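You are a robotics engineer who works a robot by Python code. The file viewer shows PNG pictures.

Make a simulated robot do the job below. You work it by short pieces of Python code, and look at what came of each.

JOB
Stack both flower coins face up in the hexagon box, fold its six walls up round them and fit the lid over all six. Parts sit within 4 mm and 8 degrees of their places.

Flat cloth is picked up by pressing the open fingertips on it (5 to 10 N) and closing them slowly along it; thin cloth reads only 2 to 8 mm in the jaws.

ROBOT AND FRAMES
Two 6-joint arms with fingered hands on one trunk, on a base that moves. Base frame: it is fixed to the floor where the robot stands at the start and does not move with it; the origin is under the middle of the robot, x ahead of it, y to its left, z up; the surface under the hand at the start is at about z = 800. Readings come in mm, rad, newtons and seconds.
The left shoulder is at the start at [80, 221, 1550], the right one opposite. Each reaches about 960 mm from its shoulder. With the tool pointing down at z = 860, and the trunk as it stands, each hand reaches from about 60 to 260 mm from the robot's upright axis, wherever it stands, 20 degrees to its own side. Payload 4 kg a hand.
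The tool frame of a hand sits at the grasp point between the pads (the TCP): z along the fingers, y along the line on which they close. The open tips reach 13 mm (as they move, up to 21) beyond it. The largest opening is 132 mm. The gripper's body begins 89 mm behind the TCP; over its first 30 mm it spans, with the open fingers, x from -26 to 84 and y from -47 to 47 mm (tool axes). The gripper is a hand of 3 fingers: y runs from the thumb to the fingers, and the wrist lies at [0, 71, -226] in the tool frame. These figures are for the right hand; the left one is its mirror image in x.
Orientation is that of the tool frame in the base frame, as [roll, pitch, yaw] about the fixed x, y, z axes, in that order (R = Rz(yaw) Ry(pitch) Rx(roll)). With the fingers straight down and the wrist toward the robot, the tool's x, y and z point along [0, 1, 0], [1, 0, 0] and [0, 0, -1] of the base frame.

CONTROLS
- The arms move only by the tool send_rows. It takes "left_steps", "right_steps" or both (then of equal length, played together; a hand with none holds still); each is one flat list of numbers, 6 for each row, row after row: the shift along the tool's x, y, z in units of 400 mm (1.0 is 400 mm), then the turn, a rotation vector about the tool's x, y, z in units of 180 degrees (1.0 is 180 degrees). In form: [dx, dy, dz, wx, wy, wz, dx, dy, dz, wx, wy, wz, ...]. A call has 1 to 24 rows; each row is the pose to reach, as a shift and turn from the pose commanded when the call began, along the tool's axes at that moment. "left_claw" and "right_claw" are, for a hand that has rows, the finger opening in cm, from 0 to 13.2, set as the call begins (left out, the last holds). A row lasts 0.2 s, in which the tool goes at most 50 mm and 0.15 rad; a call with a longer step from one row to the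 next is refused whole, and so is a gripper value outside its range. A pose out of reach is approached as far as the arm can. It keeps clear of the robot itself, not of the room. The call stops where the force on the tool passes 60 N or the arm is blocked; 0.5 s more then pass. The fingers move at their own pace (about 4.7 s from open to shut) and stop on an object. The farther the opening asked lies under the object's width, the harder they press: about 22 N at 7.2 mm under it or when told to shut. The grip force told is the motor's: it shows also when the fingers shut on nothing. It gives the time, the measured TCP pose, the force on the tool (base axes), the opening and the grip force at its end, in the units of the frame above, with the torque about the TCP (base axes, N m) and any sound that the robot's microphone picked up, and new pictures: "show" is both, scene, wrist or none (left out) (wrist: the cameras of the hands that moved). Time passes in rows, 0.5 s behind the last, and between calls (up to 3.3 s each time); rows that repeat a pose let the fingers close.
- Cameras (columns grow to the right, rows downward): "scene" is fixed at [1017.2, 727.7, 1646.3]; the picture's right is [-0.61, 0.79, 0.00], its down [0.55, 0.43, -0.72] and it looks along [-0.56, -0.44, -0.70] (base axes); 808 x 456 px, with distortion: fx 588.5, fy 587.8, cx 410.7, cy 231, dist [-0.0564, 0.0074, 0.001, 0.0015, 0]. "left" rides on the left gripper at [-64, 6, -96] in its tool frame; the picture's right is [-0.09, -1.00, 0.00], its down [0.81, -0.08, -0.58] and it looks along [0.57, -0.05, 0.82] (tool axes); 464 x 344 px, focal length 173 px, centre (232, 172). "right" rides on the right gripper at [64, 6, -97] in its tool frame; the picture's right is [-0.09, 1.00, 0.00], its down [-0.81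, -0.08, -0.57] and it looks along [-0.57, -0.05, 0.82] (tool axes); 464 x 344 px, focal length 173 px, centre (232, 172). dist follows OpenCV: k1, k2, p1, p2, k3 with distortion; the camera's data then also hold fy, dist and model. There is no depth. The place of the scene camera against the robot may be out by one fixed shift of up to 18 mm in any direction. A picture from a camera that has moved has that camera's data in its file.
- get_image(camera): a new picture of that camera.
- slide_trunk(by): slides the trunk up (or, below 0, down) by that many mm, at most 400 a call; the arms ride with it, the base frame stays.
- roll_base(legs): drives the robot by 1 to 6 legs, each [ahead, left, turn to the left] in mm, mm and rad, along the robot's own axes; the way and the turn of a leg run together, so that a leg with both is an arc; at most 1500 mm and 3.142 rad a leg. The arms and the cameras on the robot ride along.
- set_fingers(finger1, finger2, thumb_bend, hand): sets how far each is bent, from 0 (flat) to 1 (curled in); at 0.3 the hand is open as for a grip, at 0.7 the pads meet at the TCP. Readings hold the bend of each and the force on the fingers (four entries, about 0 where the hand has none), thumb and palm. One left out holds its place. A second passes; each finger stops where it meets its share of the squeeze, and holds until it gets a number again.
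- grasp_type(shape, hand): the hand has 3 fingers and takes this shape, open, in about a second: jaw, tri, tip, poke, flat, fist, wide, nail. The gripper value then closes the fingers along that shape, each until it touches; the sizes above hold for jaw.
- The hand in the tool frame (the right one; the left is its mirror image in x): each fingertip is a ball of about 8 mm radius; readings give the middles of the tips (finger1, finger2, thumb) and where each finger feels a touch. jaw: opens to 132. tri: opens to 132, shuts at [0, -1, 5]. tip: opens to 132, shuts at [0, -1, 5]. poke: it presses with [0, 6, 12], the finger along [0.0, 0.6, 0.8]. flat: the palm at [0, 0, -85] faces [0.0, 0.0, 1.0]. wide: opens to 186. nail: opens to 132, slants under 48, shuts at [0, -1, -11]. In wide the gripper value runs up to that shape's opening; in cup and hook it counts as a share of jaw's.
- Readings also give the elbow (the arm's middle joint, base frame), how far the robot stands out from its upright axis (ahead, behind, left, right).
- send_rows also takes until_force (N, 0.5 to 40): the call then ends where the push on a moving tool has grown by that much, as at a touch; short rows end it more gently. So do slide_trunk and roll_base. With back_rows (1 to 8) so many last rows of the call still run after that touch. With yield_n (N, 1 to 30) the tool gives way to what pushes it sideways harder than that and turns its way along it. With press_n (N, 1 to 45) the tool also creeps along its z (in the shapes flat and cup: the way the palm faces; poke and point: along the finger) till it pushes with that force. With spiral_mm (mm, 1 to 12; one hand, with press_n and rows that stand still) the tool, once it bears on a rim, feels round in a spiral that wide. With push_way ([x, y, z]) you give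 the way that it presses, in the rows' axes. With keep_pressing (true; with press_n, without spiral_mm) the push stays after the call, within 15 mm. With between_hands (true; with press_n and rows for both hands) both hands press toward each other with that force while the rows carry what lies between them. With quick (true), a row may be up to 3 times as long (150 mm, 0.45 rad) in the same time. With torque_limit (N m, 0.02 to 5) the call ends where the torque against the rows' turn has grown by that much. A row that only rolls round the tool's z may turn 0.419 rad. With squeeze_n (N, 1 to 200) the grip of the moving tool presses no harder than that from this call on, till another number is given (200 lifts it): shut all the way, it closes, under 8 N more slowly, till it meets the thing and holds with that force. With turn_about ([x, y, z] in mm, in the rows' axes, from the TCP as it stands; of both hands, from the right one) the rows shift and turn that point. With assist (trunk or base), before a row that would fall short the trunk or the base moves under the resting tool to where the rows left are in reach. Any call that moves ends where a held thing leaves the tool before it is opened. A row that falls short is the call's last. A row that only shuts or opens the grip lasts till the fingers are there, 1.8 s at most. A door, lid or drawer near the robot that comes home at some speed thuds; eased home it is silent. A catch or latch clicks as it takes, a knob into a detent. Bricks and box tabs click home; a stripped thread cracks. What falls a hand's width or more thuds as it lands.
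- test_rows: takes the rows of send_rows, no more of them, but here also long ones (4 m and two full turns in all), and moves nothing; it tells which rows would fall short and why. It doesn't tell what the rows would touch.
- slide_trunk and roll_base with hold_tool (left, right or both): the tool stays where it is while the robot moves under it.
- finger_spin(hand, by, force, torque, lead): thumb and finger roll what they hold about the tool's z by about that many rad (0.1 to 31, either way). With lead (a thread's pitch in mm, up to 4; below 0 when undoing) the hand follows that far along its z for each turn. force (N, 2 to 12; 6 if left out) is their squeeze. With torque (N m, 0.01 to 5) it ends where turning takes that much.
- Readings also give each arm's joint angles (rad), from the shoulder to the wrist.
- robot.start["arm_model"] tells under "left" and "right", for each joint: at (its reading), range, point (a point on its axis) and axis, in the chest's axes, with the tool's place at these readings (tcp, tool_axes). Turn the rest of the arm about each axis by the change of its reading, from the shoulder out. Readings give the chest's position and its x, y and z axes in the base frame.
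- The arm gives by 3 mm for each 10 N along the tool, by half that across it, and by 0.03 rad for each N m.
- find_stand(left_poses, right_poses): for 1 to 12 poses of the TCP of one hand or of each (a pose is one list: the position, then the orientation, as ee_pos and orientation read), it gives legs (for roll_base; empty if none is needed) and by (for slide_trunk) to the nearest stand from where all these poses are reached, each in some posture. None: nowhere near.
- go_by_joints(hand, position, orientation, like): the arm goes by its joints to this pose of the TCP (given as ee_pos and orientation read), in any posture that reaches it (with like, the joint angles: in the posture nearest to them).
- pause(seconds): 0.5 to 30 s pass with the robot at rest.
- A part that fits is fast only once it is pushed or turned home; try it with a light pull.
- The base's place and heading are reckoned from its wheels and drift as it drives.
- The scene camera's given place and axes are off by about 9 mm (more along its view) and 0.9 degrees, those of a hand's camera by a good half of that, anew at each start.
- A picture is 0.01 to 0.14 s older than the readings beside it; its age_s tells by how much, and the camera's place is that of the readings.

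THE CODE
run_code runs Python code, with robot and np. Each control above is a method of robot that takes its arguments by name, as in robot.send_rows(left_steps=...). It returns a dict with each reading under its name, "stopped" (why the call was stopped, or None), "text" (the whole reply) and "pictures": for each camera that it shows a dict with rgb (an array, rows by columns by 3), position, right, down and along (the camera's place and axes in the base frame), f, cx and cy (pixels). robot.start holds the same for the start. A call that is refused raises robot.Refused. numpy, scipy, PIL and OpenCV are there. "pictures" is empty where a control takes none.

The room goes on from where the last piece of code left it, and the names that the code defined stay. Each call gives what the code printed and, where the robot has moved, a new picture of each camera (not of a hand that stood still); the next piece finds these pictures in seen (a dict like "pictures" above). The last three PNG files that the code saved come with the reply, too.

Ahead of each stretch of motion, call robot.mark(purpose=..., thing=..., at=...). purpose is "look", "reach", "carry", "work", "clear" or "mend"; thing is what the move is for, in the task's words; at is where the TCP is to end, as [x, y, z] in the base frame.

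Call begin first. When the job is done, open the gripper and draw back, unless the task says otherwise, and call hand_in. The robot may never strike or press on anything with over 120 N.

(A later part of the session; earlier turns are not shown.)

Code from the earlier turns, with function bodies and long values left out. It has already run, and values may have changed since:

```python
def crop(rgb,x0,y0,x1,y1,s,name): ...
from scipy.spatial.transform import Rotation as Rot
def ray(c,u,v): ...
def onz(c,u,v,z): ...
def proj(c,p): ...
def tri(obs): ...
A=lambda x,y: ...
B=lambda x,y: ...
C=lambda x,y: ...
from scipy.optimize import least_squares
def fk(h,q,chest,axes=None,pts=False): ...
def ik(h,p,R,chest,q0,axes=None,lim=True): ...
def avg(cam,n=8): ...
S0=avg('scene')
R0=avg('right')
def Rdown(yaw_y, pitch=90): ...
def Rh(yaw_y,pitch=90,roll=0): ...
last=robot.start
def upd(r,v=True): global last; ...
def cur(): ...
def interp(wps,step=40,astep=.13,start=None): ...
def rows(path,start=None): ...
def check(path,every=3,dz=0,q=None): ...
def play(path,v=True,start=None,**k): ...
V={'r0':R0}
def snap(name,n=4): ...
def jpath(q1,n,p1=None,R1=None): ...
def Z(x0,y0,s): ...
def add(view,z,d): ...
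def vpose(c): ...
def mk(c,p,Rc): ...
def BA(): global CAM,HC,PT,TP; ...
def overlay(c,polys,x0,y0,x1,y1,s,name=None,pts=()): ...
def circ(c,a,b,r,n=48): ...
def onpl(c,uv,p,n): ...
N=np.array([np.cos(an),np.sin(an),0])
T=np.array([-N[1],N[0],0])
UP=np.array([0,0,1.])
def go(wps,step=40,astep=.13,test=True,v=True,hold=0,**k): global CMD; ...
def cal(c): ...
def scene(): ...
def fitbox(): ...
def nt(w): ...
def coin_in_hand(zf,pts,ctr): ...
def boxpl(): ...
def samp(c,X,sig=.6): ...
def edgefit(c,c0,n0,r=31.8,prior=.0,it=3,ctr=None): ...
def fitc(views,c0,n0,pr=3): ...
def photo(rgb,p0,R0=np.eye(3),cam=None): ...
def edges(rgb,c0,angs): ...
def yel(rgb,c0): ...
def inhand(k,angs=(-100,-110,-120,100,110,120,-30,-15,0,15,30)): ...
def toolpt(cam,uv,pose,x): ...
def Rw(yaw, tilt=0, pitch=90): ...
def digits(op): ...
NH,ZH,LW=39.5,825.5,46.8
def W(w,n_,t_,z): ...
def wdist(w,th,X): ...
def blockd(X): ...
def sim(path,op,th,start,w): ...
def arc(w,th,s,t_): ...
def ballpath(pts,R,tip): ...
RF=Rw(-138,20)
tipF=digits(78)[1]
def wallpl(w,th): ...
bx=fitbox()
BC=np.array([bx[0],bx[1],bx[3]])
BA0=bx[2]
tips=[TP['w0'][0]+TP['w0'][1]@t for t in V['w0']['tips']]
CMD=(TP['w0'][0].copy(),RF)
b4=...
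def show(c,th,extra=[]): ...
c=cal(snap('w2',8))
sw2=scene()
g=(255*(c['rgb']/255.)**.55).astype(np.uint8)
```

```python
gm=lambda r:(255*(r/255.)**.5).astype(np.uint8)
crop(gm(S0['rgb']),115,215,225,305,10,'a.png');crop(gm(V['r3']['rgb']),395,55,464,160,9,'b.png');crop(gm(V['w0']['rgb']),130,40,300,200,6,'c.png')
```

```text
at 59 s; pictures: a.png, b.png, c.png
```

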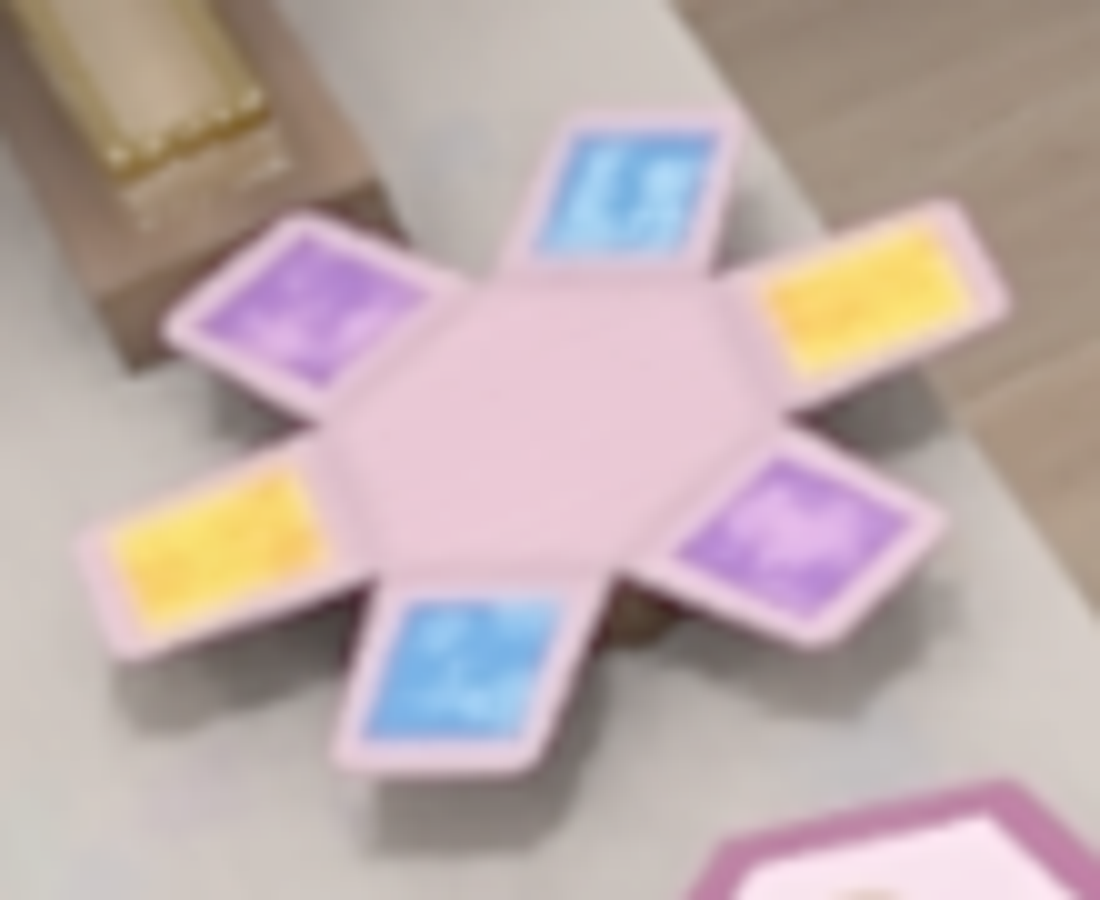

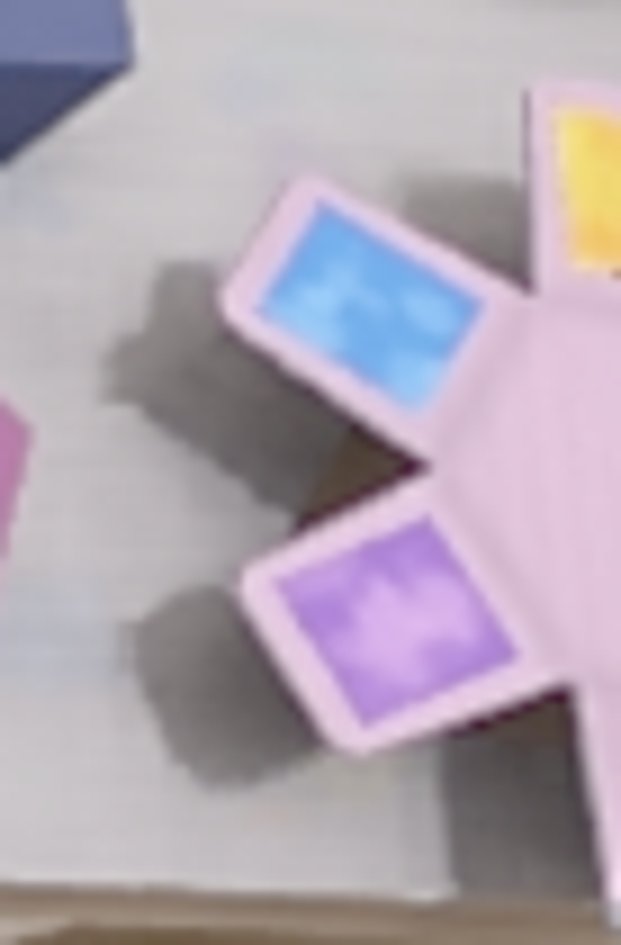

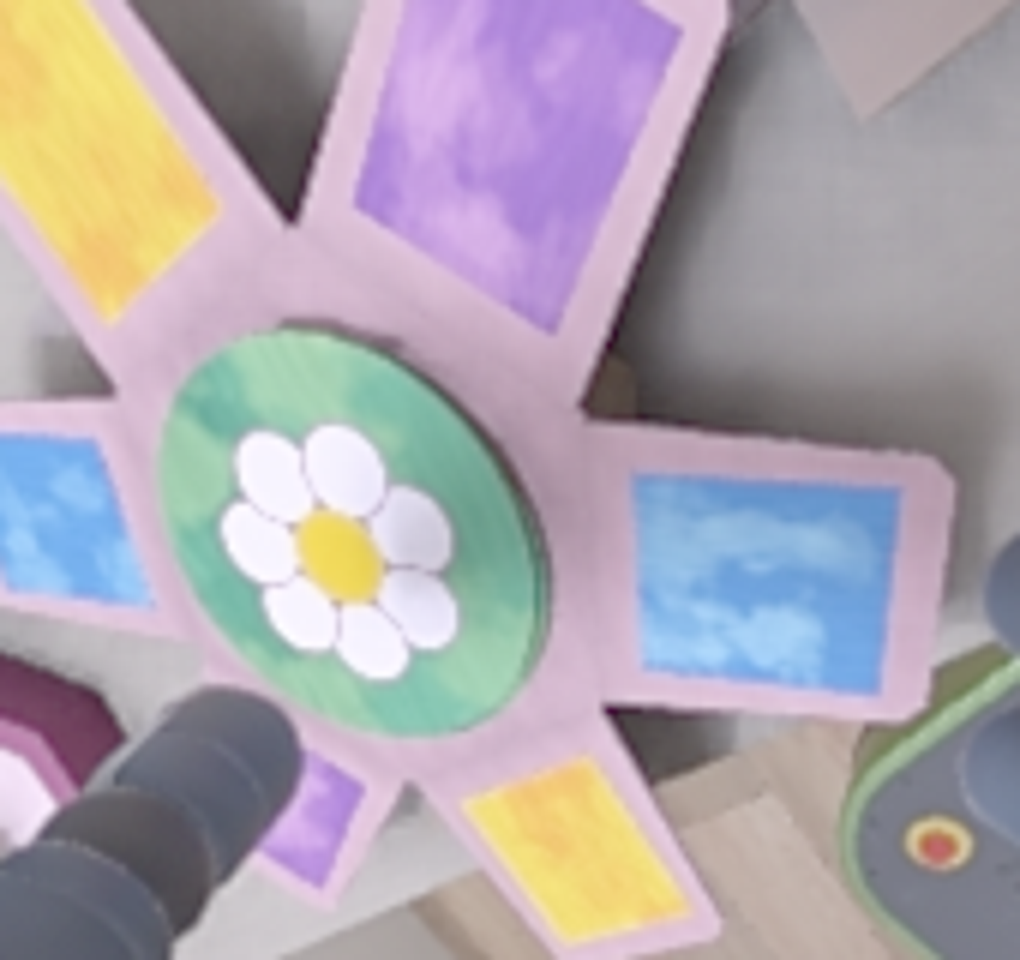

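```python
BC0=BC.copy();BA00=BA0
def bpt(w,o,s,th,nh=39.5):
    a=np.radians(60*w);n=np.array([np.cos(a),np.sin(a),0]);t=np.array([-n[1],n[0],0]);d=bx[5+o]-nh;th=np.radians(th)
    return n*(nh+d*np.cos(th)-.6*np.sin(th))+t*s*bx[7]+UP*(d*np.sin(th)+.6*(np.cos(th)-1))
def fitnet(views,x0,thp=None,sd=30):
    def un(x): return x[:3],Rot.from_rotvec(x[3:6]).as_matrix()@Rot.from_euler('z',BA00,degrees=True).as_matrix()
    def f(x):
        p,R=un(x);r=[(x[6:12]-x0[6:12])/sd,x[12:14]/30]
        for cam,zf,d in views:
            for k,uv in d.items():
                X=np.array([x[12],x[13],6.]) if k=='c' else bpt(*k,x[6+k[0]])
                r.append(proj(cam,p+R@X)[0]-zf(*uv))
        return np.concatenate(r)
    s=least_squares(f,x0,x_scale='jac');x=s.x;p,R=un(x)
    print('centre',p,'shift',p-BC0,'tilt',np.degrees(np.arccos(R[2,2])).round(1),'toward',np.degrees(np.arctan2(R[1,2],R[0,2])).round(),'rot',np.degrees(x[3:6]),'walls',x[6:12],'coin',x[12:],'rms',np.sqrt(np.mean(s.fun**2)).round(2))
    return x,p,R
dh={(5,1,1):(422,98),(5,1,-1):(593,232),(5,0,1):(359,378),(5,0,-1):(488,495),(0,1,-1):(178,157),(0,1,1):(128,272),(0,0,1):(222,455),(0,0,-1):(281,371),(1,1,-1):(124,523),(1,0,-1):(214,528),(1,0,1):(242,670),(1,1,1):(157,640),(2,1,-1):(265,819),(2,0,-1):(283,746),(2,0,1):(363,835),(2,1,1):(335,906),(3,0,-1):(421,862),(3,0,1):(507,851),(3,1,-1):(484,1004),(3,1,1):(581,1010),(4,0,1):(541,621),(4,0,-1):(541,792),(4,1,1):(749,682),(4,1,-1):(725,870),'c':(341,653)}
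ds={(4,1,1):(473,186),(4,1,-1):(605,185),(4,0,-1):(594,343),(3,1,1):(822,298),(3,1,-1):(881,409),(3,0,1):(667,387),(3,0,-1):(725,497),(2,0,1):(719,584),(2,0,-1):(637,703),(2,1,1):(857,662),(2,1,-1):(776,786),(1,0,1):(551,750),(1,0,-1):(402,755),(1,1,1):(530,920),(1,1,-1):(381,924),(0,0,-1):(273,597),(0,0,1):(331,716),(0,1,-1):(109,683),(0,1,1):(170,803),(5,1,-1):(232,322),(5,1,1):(149,431),(5,0,1):(283,510),(5,0,-1):(366,396),'c':(487,541)}
x0=np.r_[BC0+[20,18,6],-.25,.3,0,np.zeros(8)]
xn,pn,Rn=fitnet([(c,Z(140,0,5),dh),(sw2,Z(110,205,9),ds)],x0)
def tipw(w,th,t_=0):
    a=np.radians(60*w);n=np.array([np.cos(a),np.sin(a),0]);th=np.radians(th);return n*(NH+LW*np.cos(th))+UP*LW*np.sin(th)+np.array([-n[1],n[0],0])*t_
n4,t4=nt(4)
for w in range(6):
    q=pn+Rn@tipw(w,xn[6+w]);print(w,q,'n4',(q-BC0)@n4,'t4',(q-BC0)@t4)
vp=vpose(V['w2'])
for t in V['w2']['tips']: q=vp[0]+vp[1]@t;print('tip',(q-BC0)@n4,(q-BC0)@t4,q[2])
zz=Z(225,55,10)
for p,z in[((628,516),825),((652,462),800.7),((282,294),825),((606,715),825),((335,222),800.7)]:
    q=onz(c,*zz(*p),z)-BC0;print('plinth',q@n4,q@nt(5)[0],np.hypot(*q[:2]),np.degrees(np.arctan2(q[1],q[0])))
```

```text
centre [711.79 -93.85 833.61] shift [22.58 19.51  7.1 ] tilt 24.1 toward 41.0 rot [-15.61  18.36   0.83] walls [ 1.08  4.2   0.22  0.78  1.89 -1.25] coin [ 0.85 -1.28] rms 0.42
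0 [ 790.58 -124.88  816.96] n4 -70.71047245492343 t4 73.54125422303882
1 [772.71 -41.9  801.55] n4 -109.89562791938408 t4 -1.75656297940262
2 [693.27 -11.42 815.99] n4 -68.17123720045923 t4 -75.90414654378725
3 [633.47 -62.41 851.65] n4 10.409855200915016 t4 -74.7911857636605
4 [ 652.34 -144.54  870.25] n4 48.275773680189765 t4 0.48329110787507873
5 [ 730.05 -176.49  850.45] n4 8.82796281267932 t4 74.6674605087549
tip 52.38291745227989 12.700472824580341 861.8754409188524
tip 54.188695534785985 -11.14405094789204 862.402557206535
tip -35.70776425339734 -3.4134171668152753 894.6844998199282
plinth 36.501384305182434 36.88529641032712 42.371559140354094 -109.83673431046952
plinth 36.43289708434407 35.19056928534478 41.37048492943752 -112.07668839791076
plinth 7.71859933395271 36.51547093826198 38.48996585878994 -61.9241434664239
plinth 36.73518643508815 22.598798785963226 37.05866596587514 -132.7800052960198
plinth 6.307881303884349 37.30607095609597 39.93678386683668 -59.443608642239504
at 59 s; pictures: none, as the robot has not moved
```

```python
CMD=(np.mean([vpose(V['w2'])[0],CMD[0]],0),RF)
b0=CMD[0]+RF@tipF;print((b0-BC0)@n4,b0[2])
bb=[W(4,a,0,z) for a,z in[(52,859),(50.5,855.5),(51,851),(52,846),(53,841),(54,836),(55,831),(55.5,826),(56,822),(57,818.5),(58,815.5)]]
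robot.mark(purpose='mend',thing='hexagon box',at=(bb[-1]-RF@tipF).tolist())
go(ballpath(bb,RF,tipF))
c=cal(snap('w3'));sw=scene();print(vpose(V['w3'])[0]-CMD[0])
crop(c['rgb'],90,0,360,240,5,'b.png');crop(sw['rgb'],105,205,230,325,9,'c.png')
```

```text
53.88318321992903 861.7027805525977
t 61.5 stopped None
  ee_pos [677.6, -121.5, 838.2];  orientation [-2.795, 0.0, -0.833];  ft_force [-0.6, -0.5, -0.1];  torque [-0.01, 0.0, 0.02];  opening 77.8;  gripper_force 0.0;  bend [0.46, 0.47, 0.46];  finger forces [0.1, 0.0, 0.0, 0.1, 0.0, 0.0];  fingertips [[12.0, 46.4, 5.2], [-11.9, 46.9, 4.4], [-0.1, -48.2, 4.5]];  joint angles [0.202, -0.134, 0.0, 1.768, 0.922, -1.073, 1.976];  right joints allow a turn about the tool's z of [0.698, -1.571];  robot x, y, heading [164.9, 68.1, 0.002];  chest position [168.3, 71.7, 1419.6];
  read-cmd [1.56 0.52 1.96] [-0.1   0.11  0.27]
[1.06 0.59 1.42]
at 62 s; pictures: scene, right, b.png, c.png
```

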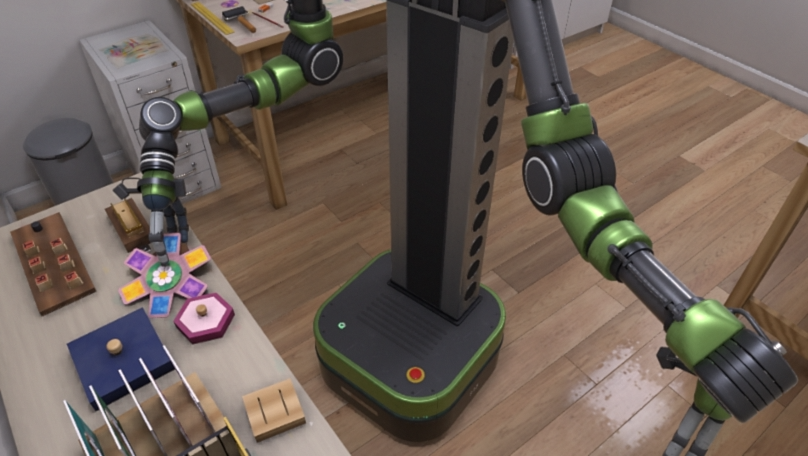

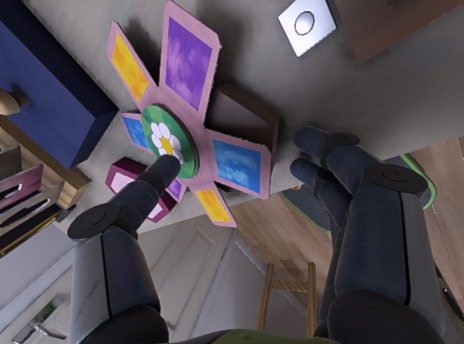

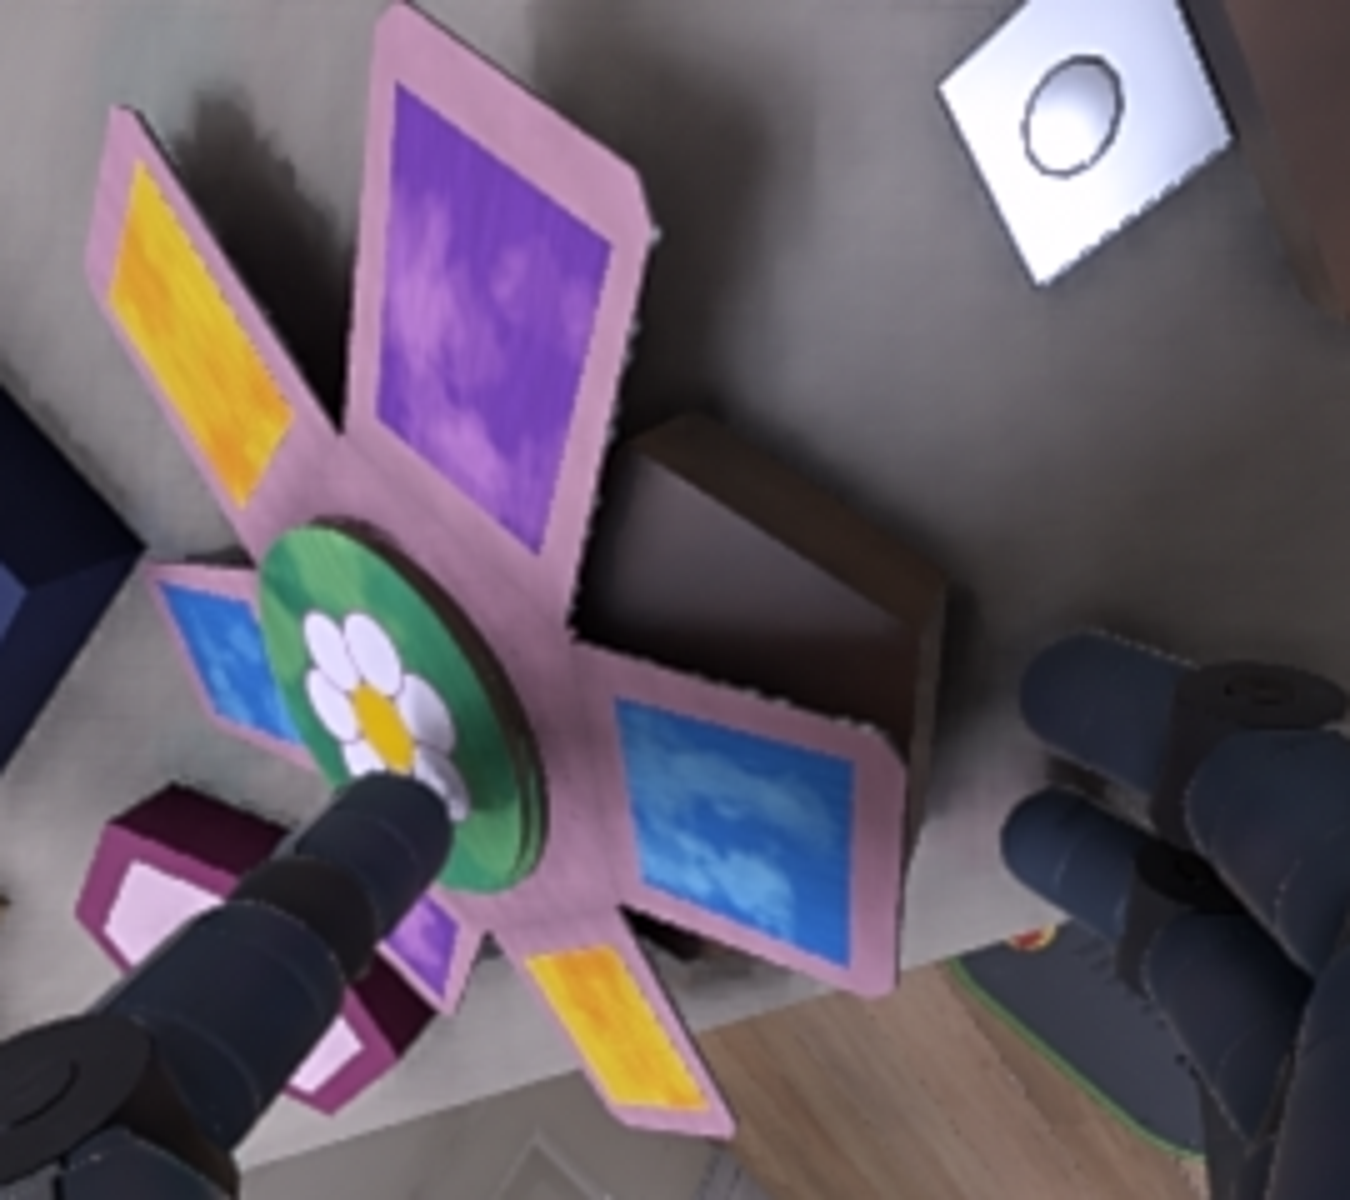

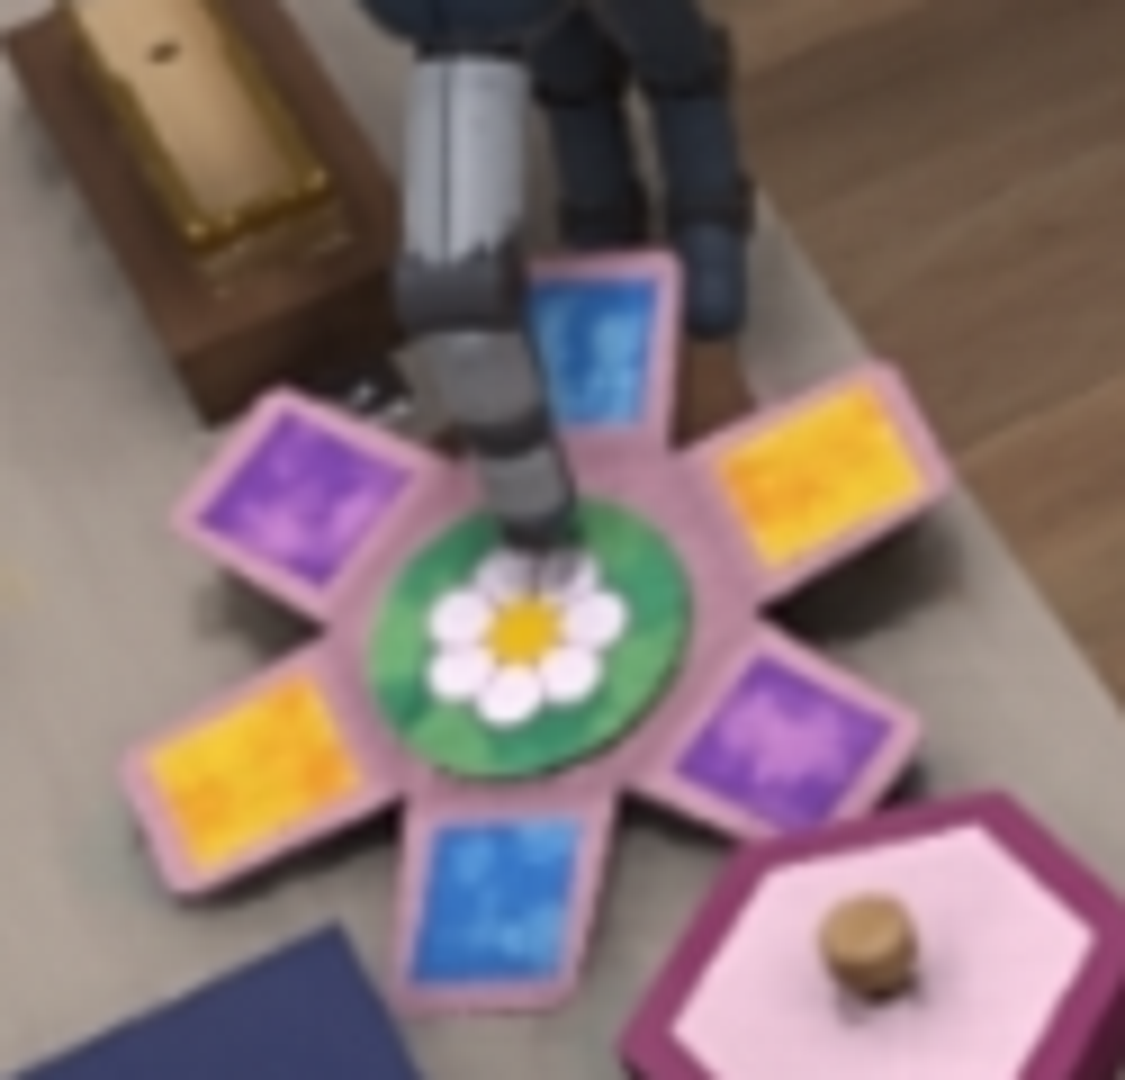

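```python
dh={(5,1,1):(398,83),(5,1,-1):(613,246),(5,0,1):(376,419),(5,0,-1):(538,556),(0,1,-1):(137,160),(0,1,1):(107,297),(0,0,1):(243,507),(0,0,-1):(293,412),(1,1,-1):(157,581),(1,1,1):(216,713),(2,0,1):(459,929),(2,1,1):(445,1002),(3,0,-1):(527,955),(3,0,1):(613,947),(3,1,-1):(613,1103),(3,1,1):(707,1110),(4,0,1):(615,698),(4,0,-1):(643,884),(4,1,1):(856,761),(4,1,-1):(852,969),'c':(383,727)}
ds={(4,1,-1):(661,276),(4,0,-1):(644,424),(3,1,1):(873,383),(3,1,-1):(926,487),(3,0,1):(713,466),(3,0,-1):(768,571),(2,0,1):(764,652),(2,0,-1):(671,769),(2,1,1):(897,729),(1,0,1):(587,815),(1,0,-1):(436,821),(1,1,1):(557,981),(1,1,-1):(409,985),(0,0,-1):(312,671),(0,0,1):(366,785),(0,1,-1):(141,757),(0,1,1):(199,870),(5,1,-1):(287,408),(5,1,1):(195,514),(5,0,1):(324,590),(5,0,-1):(415,476),'c':(526,633)}
xn,pn,Rn=fitnet([(c,Z(90,0,5),dh),(sw,Z(105,205,9),ds)],xn)
pc=lambda q:np.array([(q-BC0)@n4,(q-BC0)@t4,q[2]])
print('centre',pc(pn))
for w in range(6):
    q=pn+Rn@tipw(w,xn[6+w]);print(w,q,pc(q))
print('w2 corners',[pn+Rn@tipw(2,0,t) for t in(-17,17)],'w1',[pn+Rn@tipw(1,0,t) for t in(-17,17)])
vp=vpose(V['w3'])
for t in V['w3']['tips']: print('tip',pc(vp[0]+vp[1]@t))
zz=Z(90,0,5)
for p,z in[((918,640),825),((945,583),800.7),((625,446),825),((692,413),800.7)]:
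    q=onz(c,*zz(*p),z)-BC0;print('plinth',q,np.hypot(*q[:2]),np.degrees(np.arctan2(q[1],q[0])))
print('lid',[onz(CAM['r7'],*Z(0,0,3)(*p),820.3) for p in [(147,323),(332,428),(365,554),(260,588),(24,386)]],[PT['l%d'%i] for i in range(6)],PT['bnrt'])
```

```text
centre [721.7  -85.16 825.52] shift [32.49 28.21 -0.98] tilt 16.8 toward 41.0 rot [-10.83  12.85   1.41] walls [ 0.47  2.17  0.58  0.68  0.15 -1.63] coin [3.3  2.66] rms 0.39
centre [-43.01  -0.99 825.52]
0 [ 802.01 -114.31  813.33] [-86.25  72.69 813.33]
1 [784.35 -30.57 802.28] [-126.08   -3.06  802.28]
2 [703.86  -1.57 813.59] [-82.61 -76.73 813.59]
3 [641.6  -55.83 838.61] [ -0.05 -74.68 838.61]
4 [ 659.44 -139.41  850.58] [ 39.54   1.06 850.58]
5 [ 739.34 -168.89  836.63] [ -3.17  74.74 836.63]
w2 corners [array([719.97,   1.19, 808.87]), array([687.55,  -4.5 , 817.4 ])] w1 [array([795.15, -43.7 , 800.56]), array([772.82, -18.06, 800.6 ])]
tip [ 55.76  12.39 817.03]
tip [ 57.57 -11.46 817.55]
tip [-32.33  -3.74 849.82]
plinth [-14.6  -38.75  -1.5 ] 41.40650055915549 -110.64761651084078
plinth [-15.18 -38.07 -25.8 ] 40.981248433527085 -111.7411825949512
plinth [ 28.09 -31.76  -1.5 ] 42.39725913566443 -48.51302764574744
plinth [ 28.32 -31.15 -25.8 ] 42.09965858524459 -47.72228227031526
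lid [array([776.93,  12.41, 820.3 ]), array([731.14,  -8.81, 820.3 ]), array([688.87,  21.29, 820.3 ]), array([694.  ,  72.19, 820.3 ]), array([781.67,  64.53, 820.3 ])] [array([731.92,   2.93, 821.06]), array([697.35,  26.27, 820.39]), array([702.  ,  65.95, 820.52]), array([739.22,  85.54, 822.01]), array([772.13,  60.11, 820.39]), array([768.11,  19.1 , 820.53])] [794.36 -49.03 826.97]
at 62 s; pictures: none, as the robot has not moved
```

```python
CMD=(np.mean([vpose(V['w3'])[0],CMD[0]],0),RF)
RD=Rw(-139,3);tipT=digits(120)[2]
def P4(a,t_,z): return np.array([BC0[0],BC0[1],0])+n4*a+t4*t_+UP*z
robot.mark(purpose='mend',thing='hexagon box',at=(P4(0.5,0,834)-RD@tipT).tolist())
go([(CMD[0]+UP*14+n4*10,Rw(-138.3,16),10),(P4(-6,0,854)-RD@tipT,RD,9)],right_claw=12.0)
c=cal(snap('w4'));vp=vpose(V['w4']);print(vp[0]-CMD[0],pc(vp[0]+vp[1]@V['w4']['tips'][2]))
def netpl(p,R,th,coin=(0,0)):
    o=[]
    for w in range(6):
        o.append([p+R@bpt(w,a,b,th[w]) for a,b in[(0,1),(1,1),(1,-1),(0,-1)]])
    return o+[circ(p+R@np.array([coin[0],coin[1],6]),R[:,0],R[:,1],31.8)]
overlay(c,netpl(pn,Rn,xn[6:12],xn[12:]),0,0,320,260,4,'a.png');overlay(scene(),netpl(pn,Rn,xn[6:12],xn[12:]),105,205,230,325,8,'b.png');
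```

```text
t 63.5 stopped None
  ee_pos [640.9, -153.9, 853.9];  orientation [-3.089, 0.006, -0.855];  ft_force [0.3, -0.5, 0.2];  torque [-0.03, 0.01, 0.0];  opening 121.0;  gripper_force 0.0;  bend [0.34, 0.34, 0.33];  finger forces [0.0, 0.0, 0.1, 0.1, 0.0, 0.0];  fingertips [[11.8, 68.0, 5.6], [-12.0, 67.2, 5.5], [-0.8, -69.8, 3.4]];  joint angles [0.173, -0.113, 0.0, 1.892, 0.588, -1.3, 2.232];  right joints allow a turn about the tool's z of [0.524, -1.047];  robot x, y, heading [164.9, 68.1, 0.002];  chest position [168.5, 71.7, 1419.6];
  read-cmd [-0.69  1.05 -0.68] [0.27 0.22 0.01]
[-0.6   0.82 -1.44] [ -6.7   -1.8  853.43]
at 63 s; pictures: scene, right, a.png, b.png
```

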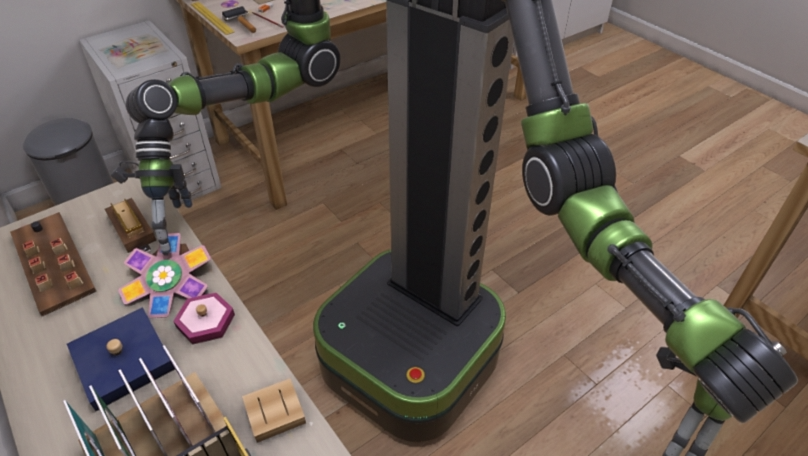

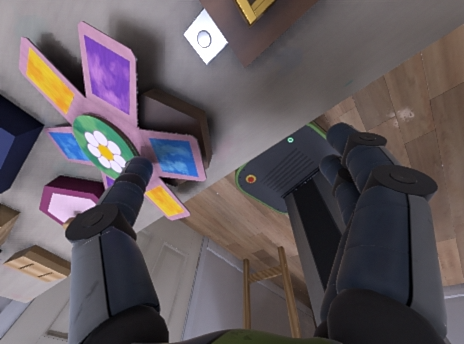

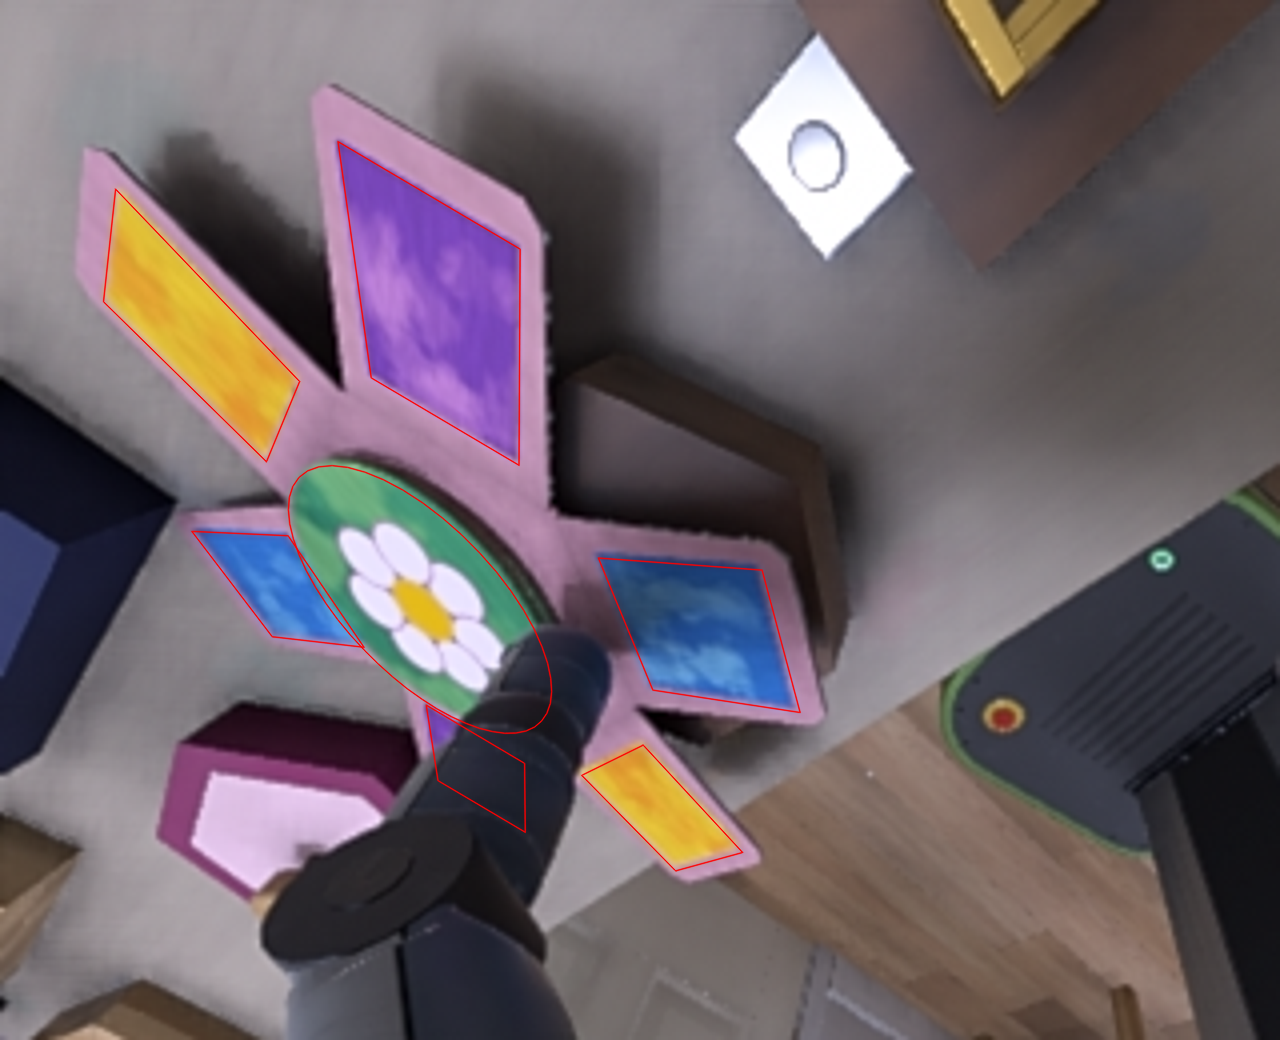

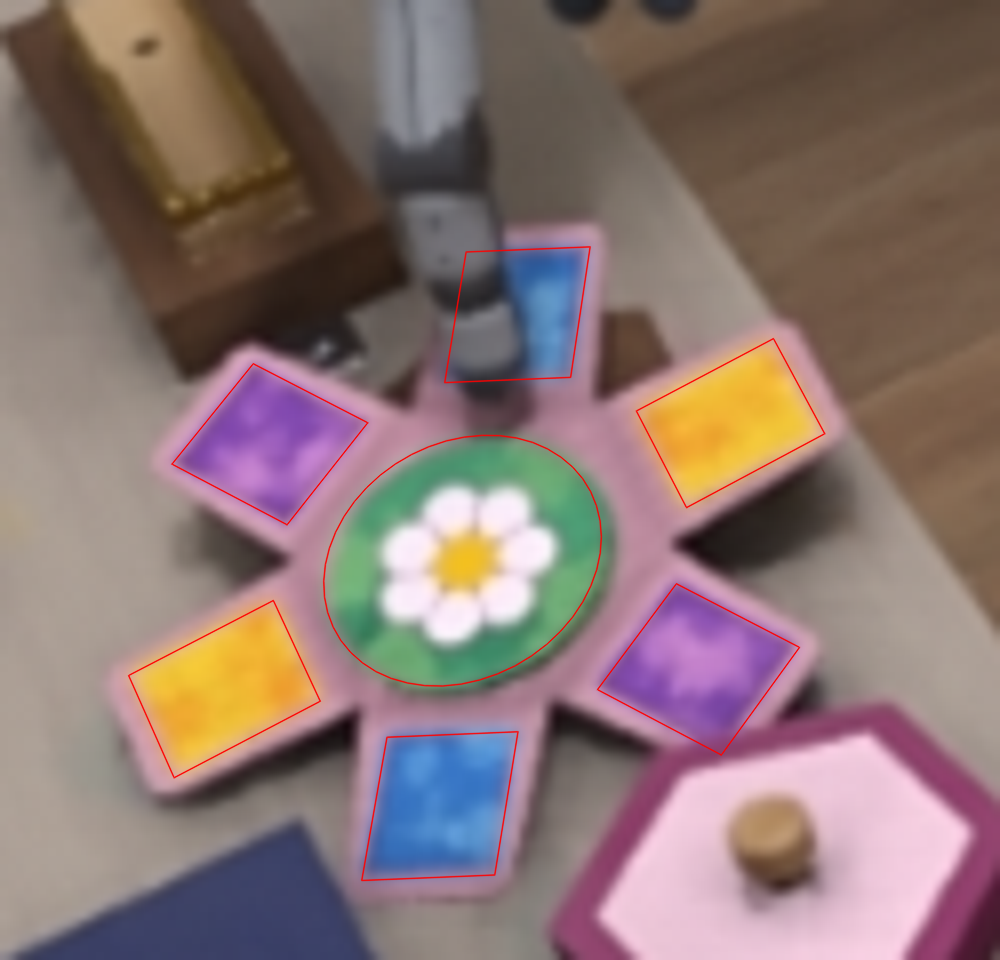

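```python
CMD=(np.mean([vp[0],CMD[0]],0),RD)
bb=[P4(a,0,z) for a,z in[(-5,849),(-4.3,845.5),(-3.2,842.5),(-2,839.5),(-.8,837),(0,835.5),(.4,834.5),(.5,833.7),(.5,833),(.5,832.3)]]
go(ballpath(bb,RD,tipT),until_force=2.5)
c=cal(snap('w5'));vp=vpose(V['w5']);print(pc(vp[0]+vp[1]@V['w5']['tips'][2]))
Rfl=Rot.from_euler('z',BA00+1.4,degrees=True).as_matrix();pl=netpl(P4(-43,-1,826.5),Rfl,[0]*6,xn[12:])
overlay(c,pl,0,0,320,260,4,'a.png');overlay(scene(),pl,105,205,230,325,8,'b.png');
```

```text
t 65.7 stopped None
  ee_pos [637.1, -159.0, 833.8];  orientation [-3.084, 0.005, -0.854];  ft_force [-0.6, -0.5, 2.3];  torque [0.11, -0.11, -0.03];  opening 120.9;  gripper_force 0.1;  bend [0.34, 0.34, 0.33];  finger forces [0.0, 0.0, 0.0, 0.1, 2.0, 0.0];  fingertips [[11.8, 68.0, 5.6], [-12.0, 67.2, 5.5], [-0.8, -69.8, 3.4]];  touch [None, None, [0.1, -69.1, 11.7]];  joint angles [0.19, -0.124, 0.0, 1.845, 0.607, -1.26, 2.183];  right joints allow a turn about the tool's z of [0.524, -1.222];  robot x, y, heading [164.9, 68.1, 0.002];  chest position [168.1, 71.7, 1419.6];
  read-cmd [0.52 0.1  0.92] [ 0.41 -0.04  0.07]
[ -0.09  -0.51 833.66]
at 66 s; pictures: scene, right, a.png, b.png
```

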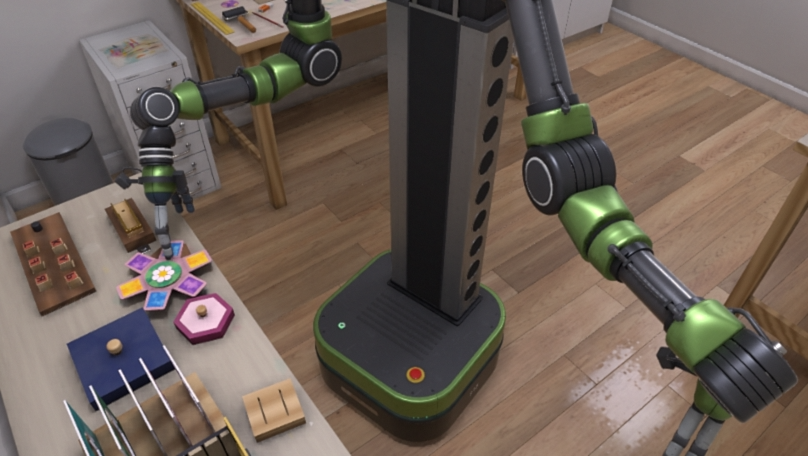

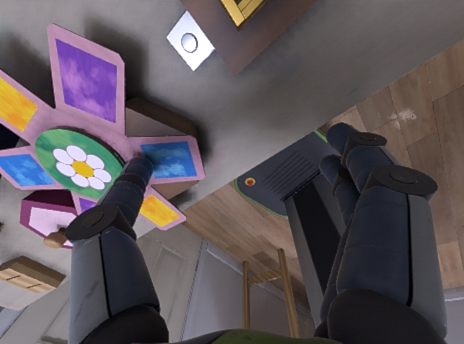

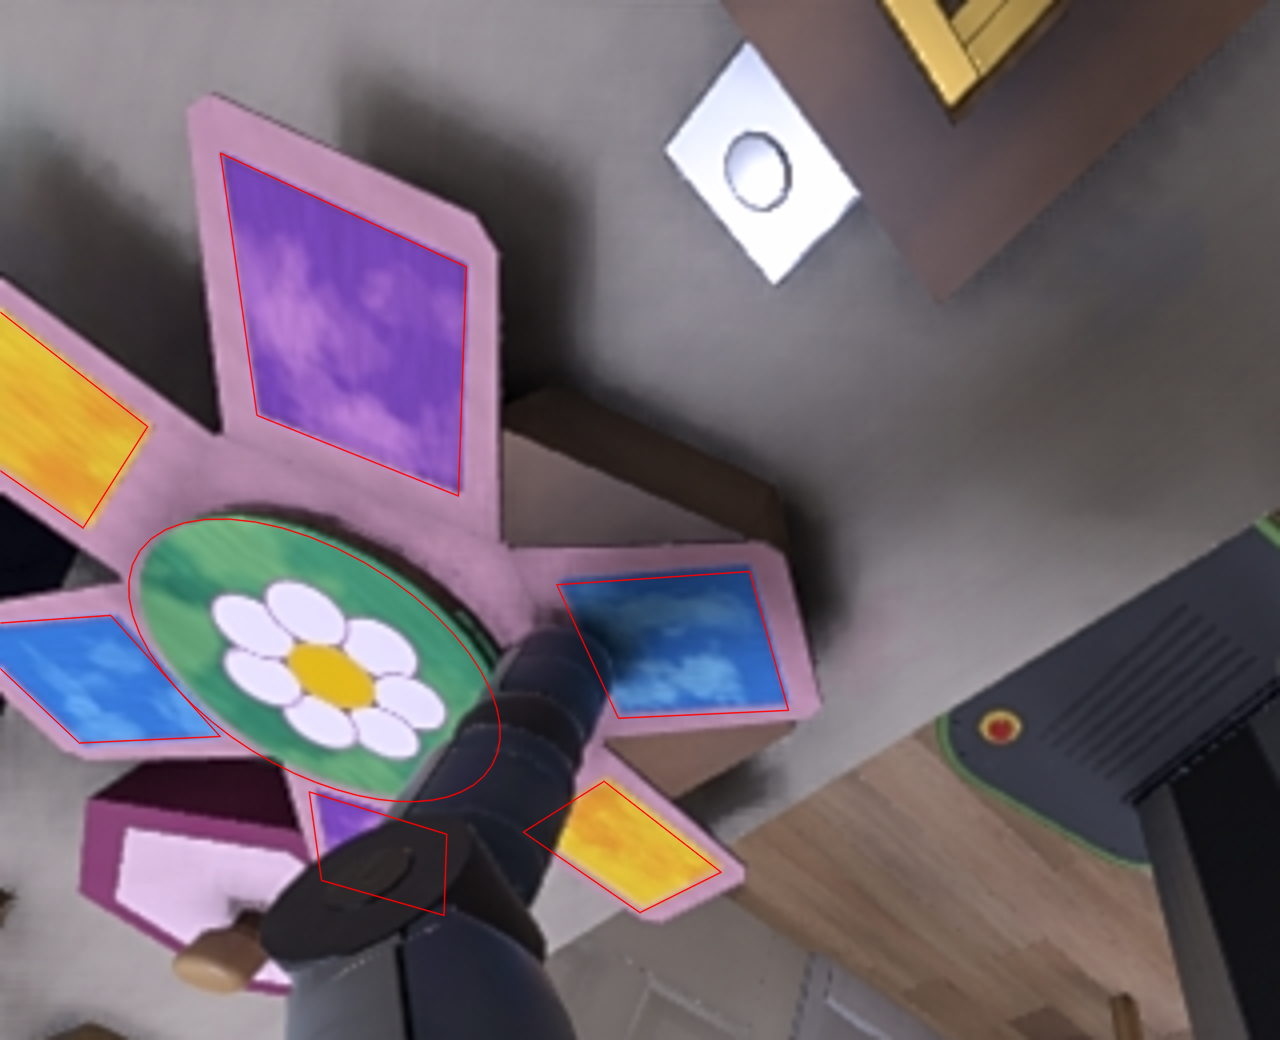

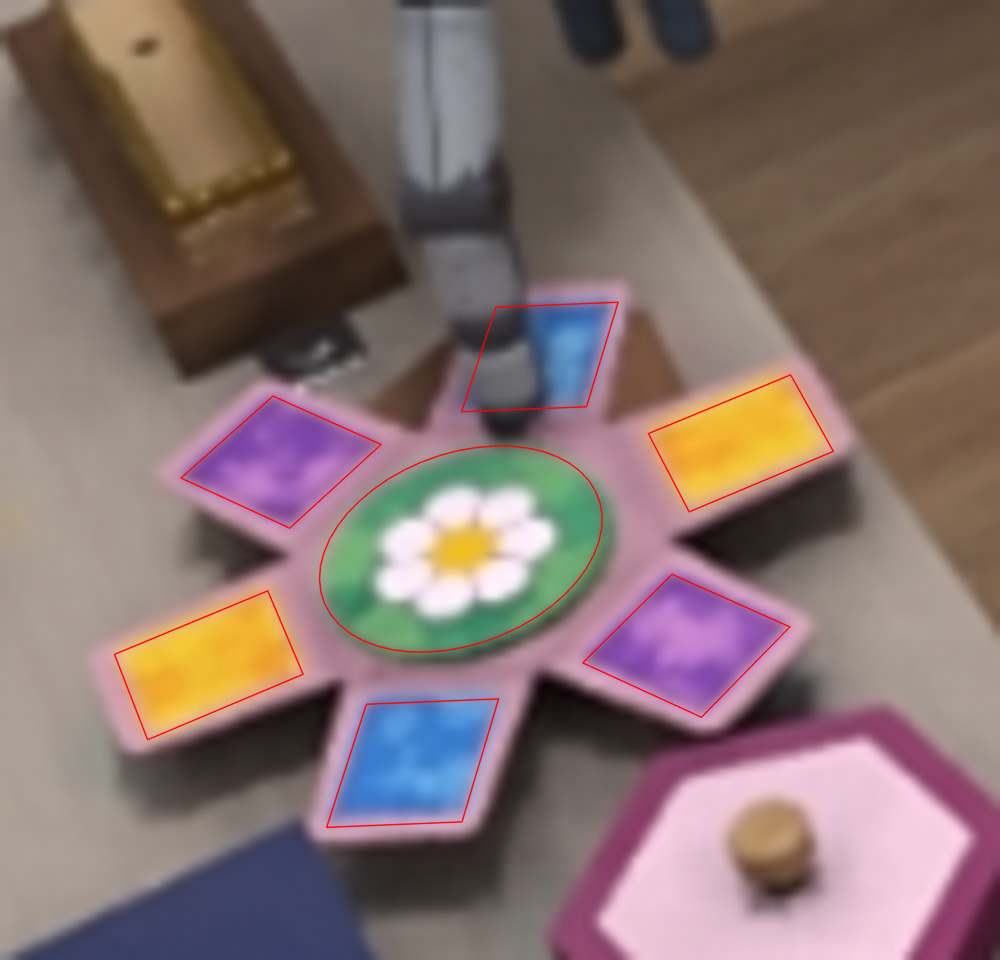

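```python
tgt=CMD[0]+np.array([-29.3,-18.4,0])
robot.mark(purpose='mend',thing='hexagon box',at=tgt.tolist())
go([(tgt,RD,4)])
c=cal(snap('w6'));vp=vpose(V['w6']);print(pc(vp[0]+vp[1]@V['w6']['tips'][2]));sw=scene()
pl=netpl(BC0+[2.8,9.6,0],Rfl,[0]*6,xn[12:])
overlay(c,[],0,0,260,240,5,'a.png');overlay(sw,pl,105,205,230,325,8,'b.png');
```

```text
t 67.9 stopped None
  ee_pos [608.0, -177.3, 834.3];  orientation [-3.082, 0.005, -0.854];  ft_force [0.7, -0.3, 1.1];  torque [0.1, -0.1, 0.0];  opening 120.4;  gripper_force 0.1;  bend [0.34, 0.34, 0.34];  finger forces [0.0, 0.0, 0.0, 0.0, 1.8, 0.1];  fingertips [[11.8, 68.0, 5.6], [-12.0, 67.2, 5.5], [-0.8, -69.8, 3.4]];  touch [None, None, [-0.4, -68.2, 12.7]];  joint angles [0.267, -0.188, 0.0, 1.904, 0.641, -1.3, 2.115];  right joints allow a turn about the tool's z of [0.698, -1.047];  robot x, y, heading [164.9, 68.1, 0.002];  chest position [168.1, 71.8, 1419.6];
  read-cmd [0.72 0.2  1.42] [ 0.49 -0.12  0.07]
[ 33.73  -4.56 834.77]
at 68 s; pictures: scene, right, a.png, b.png
```

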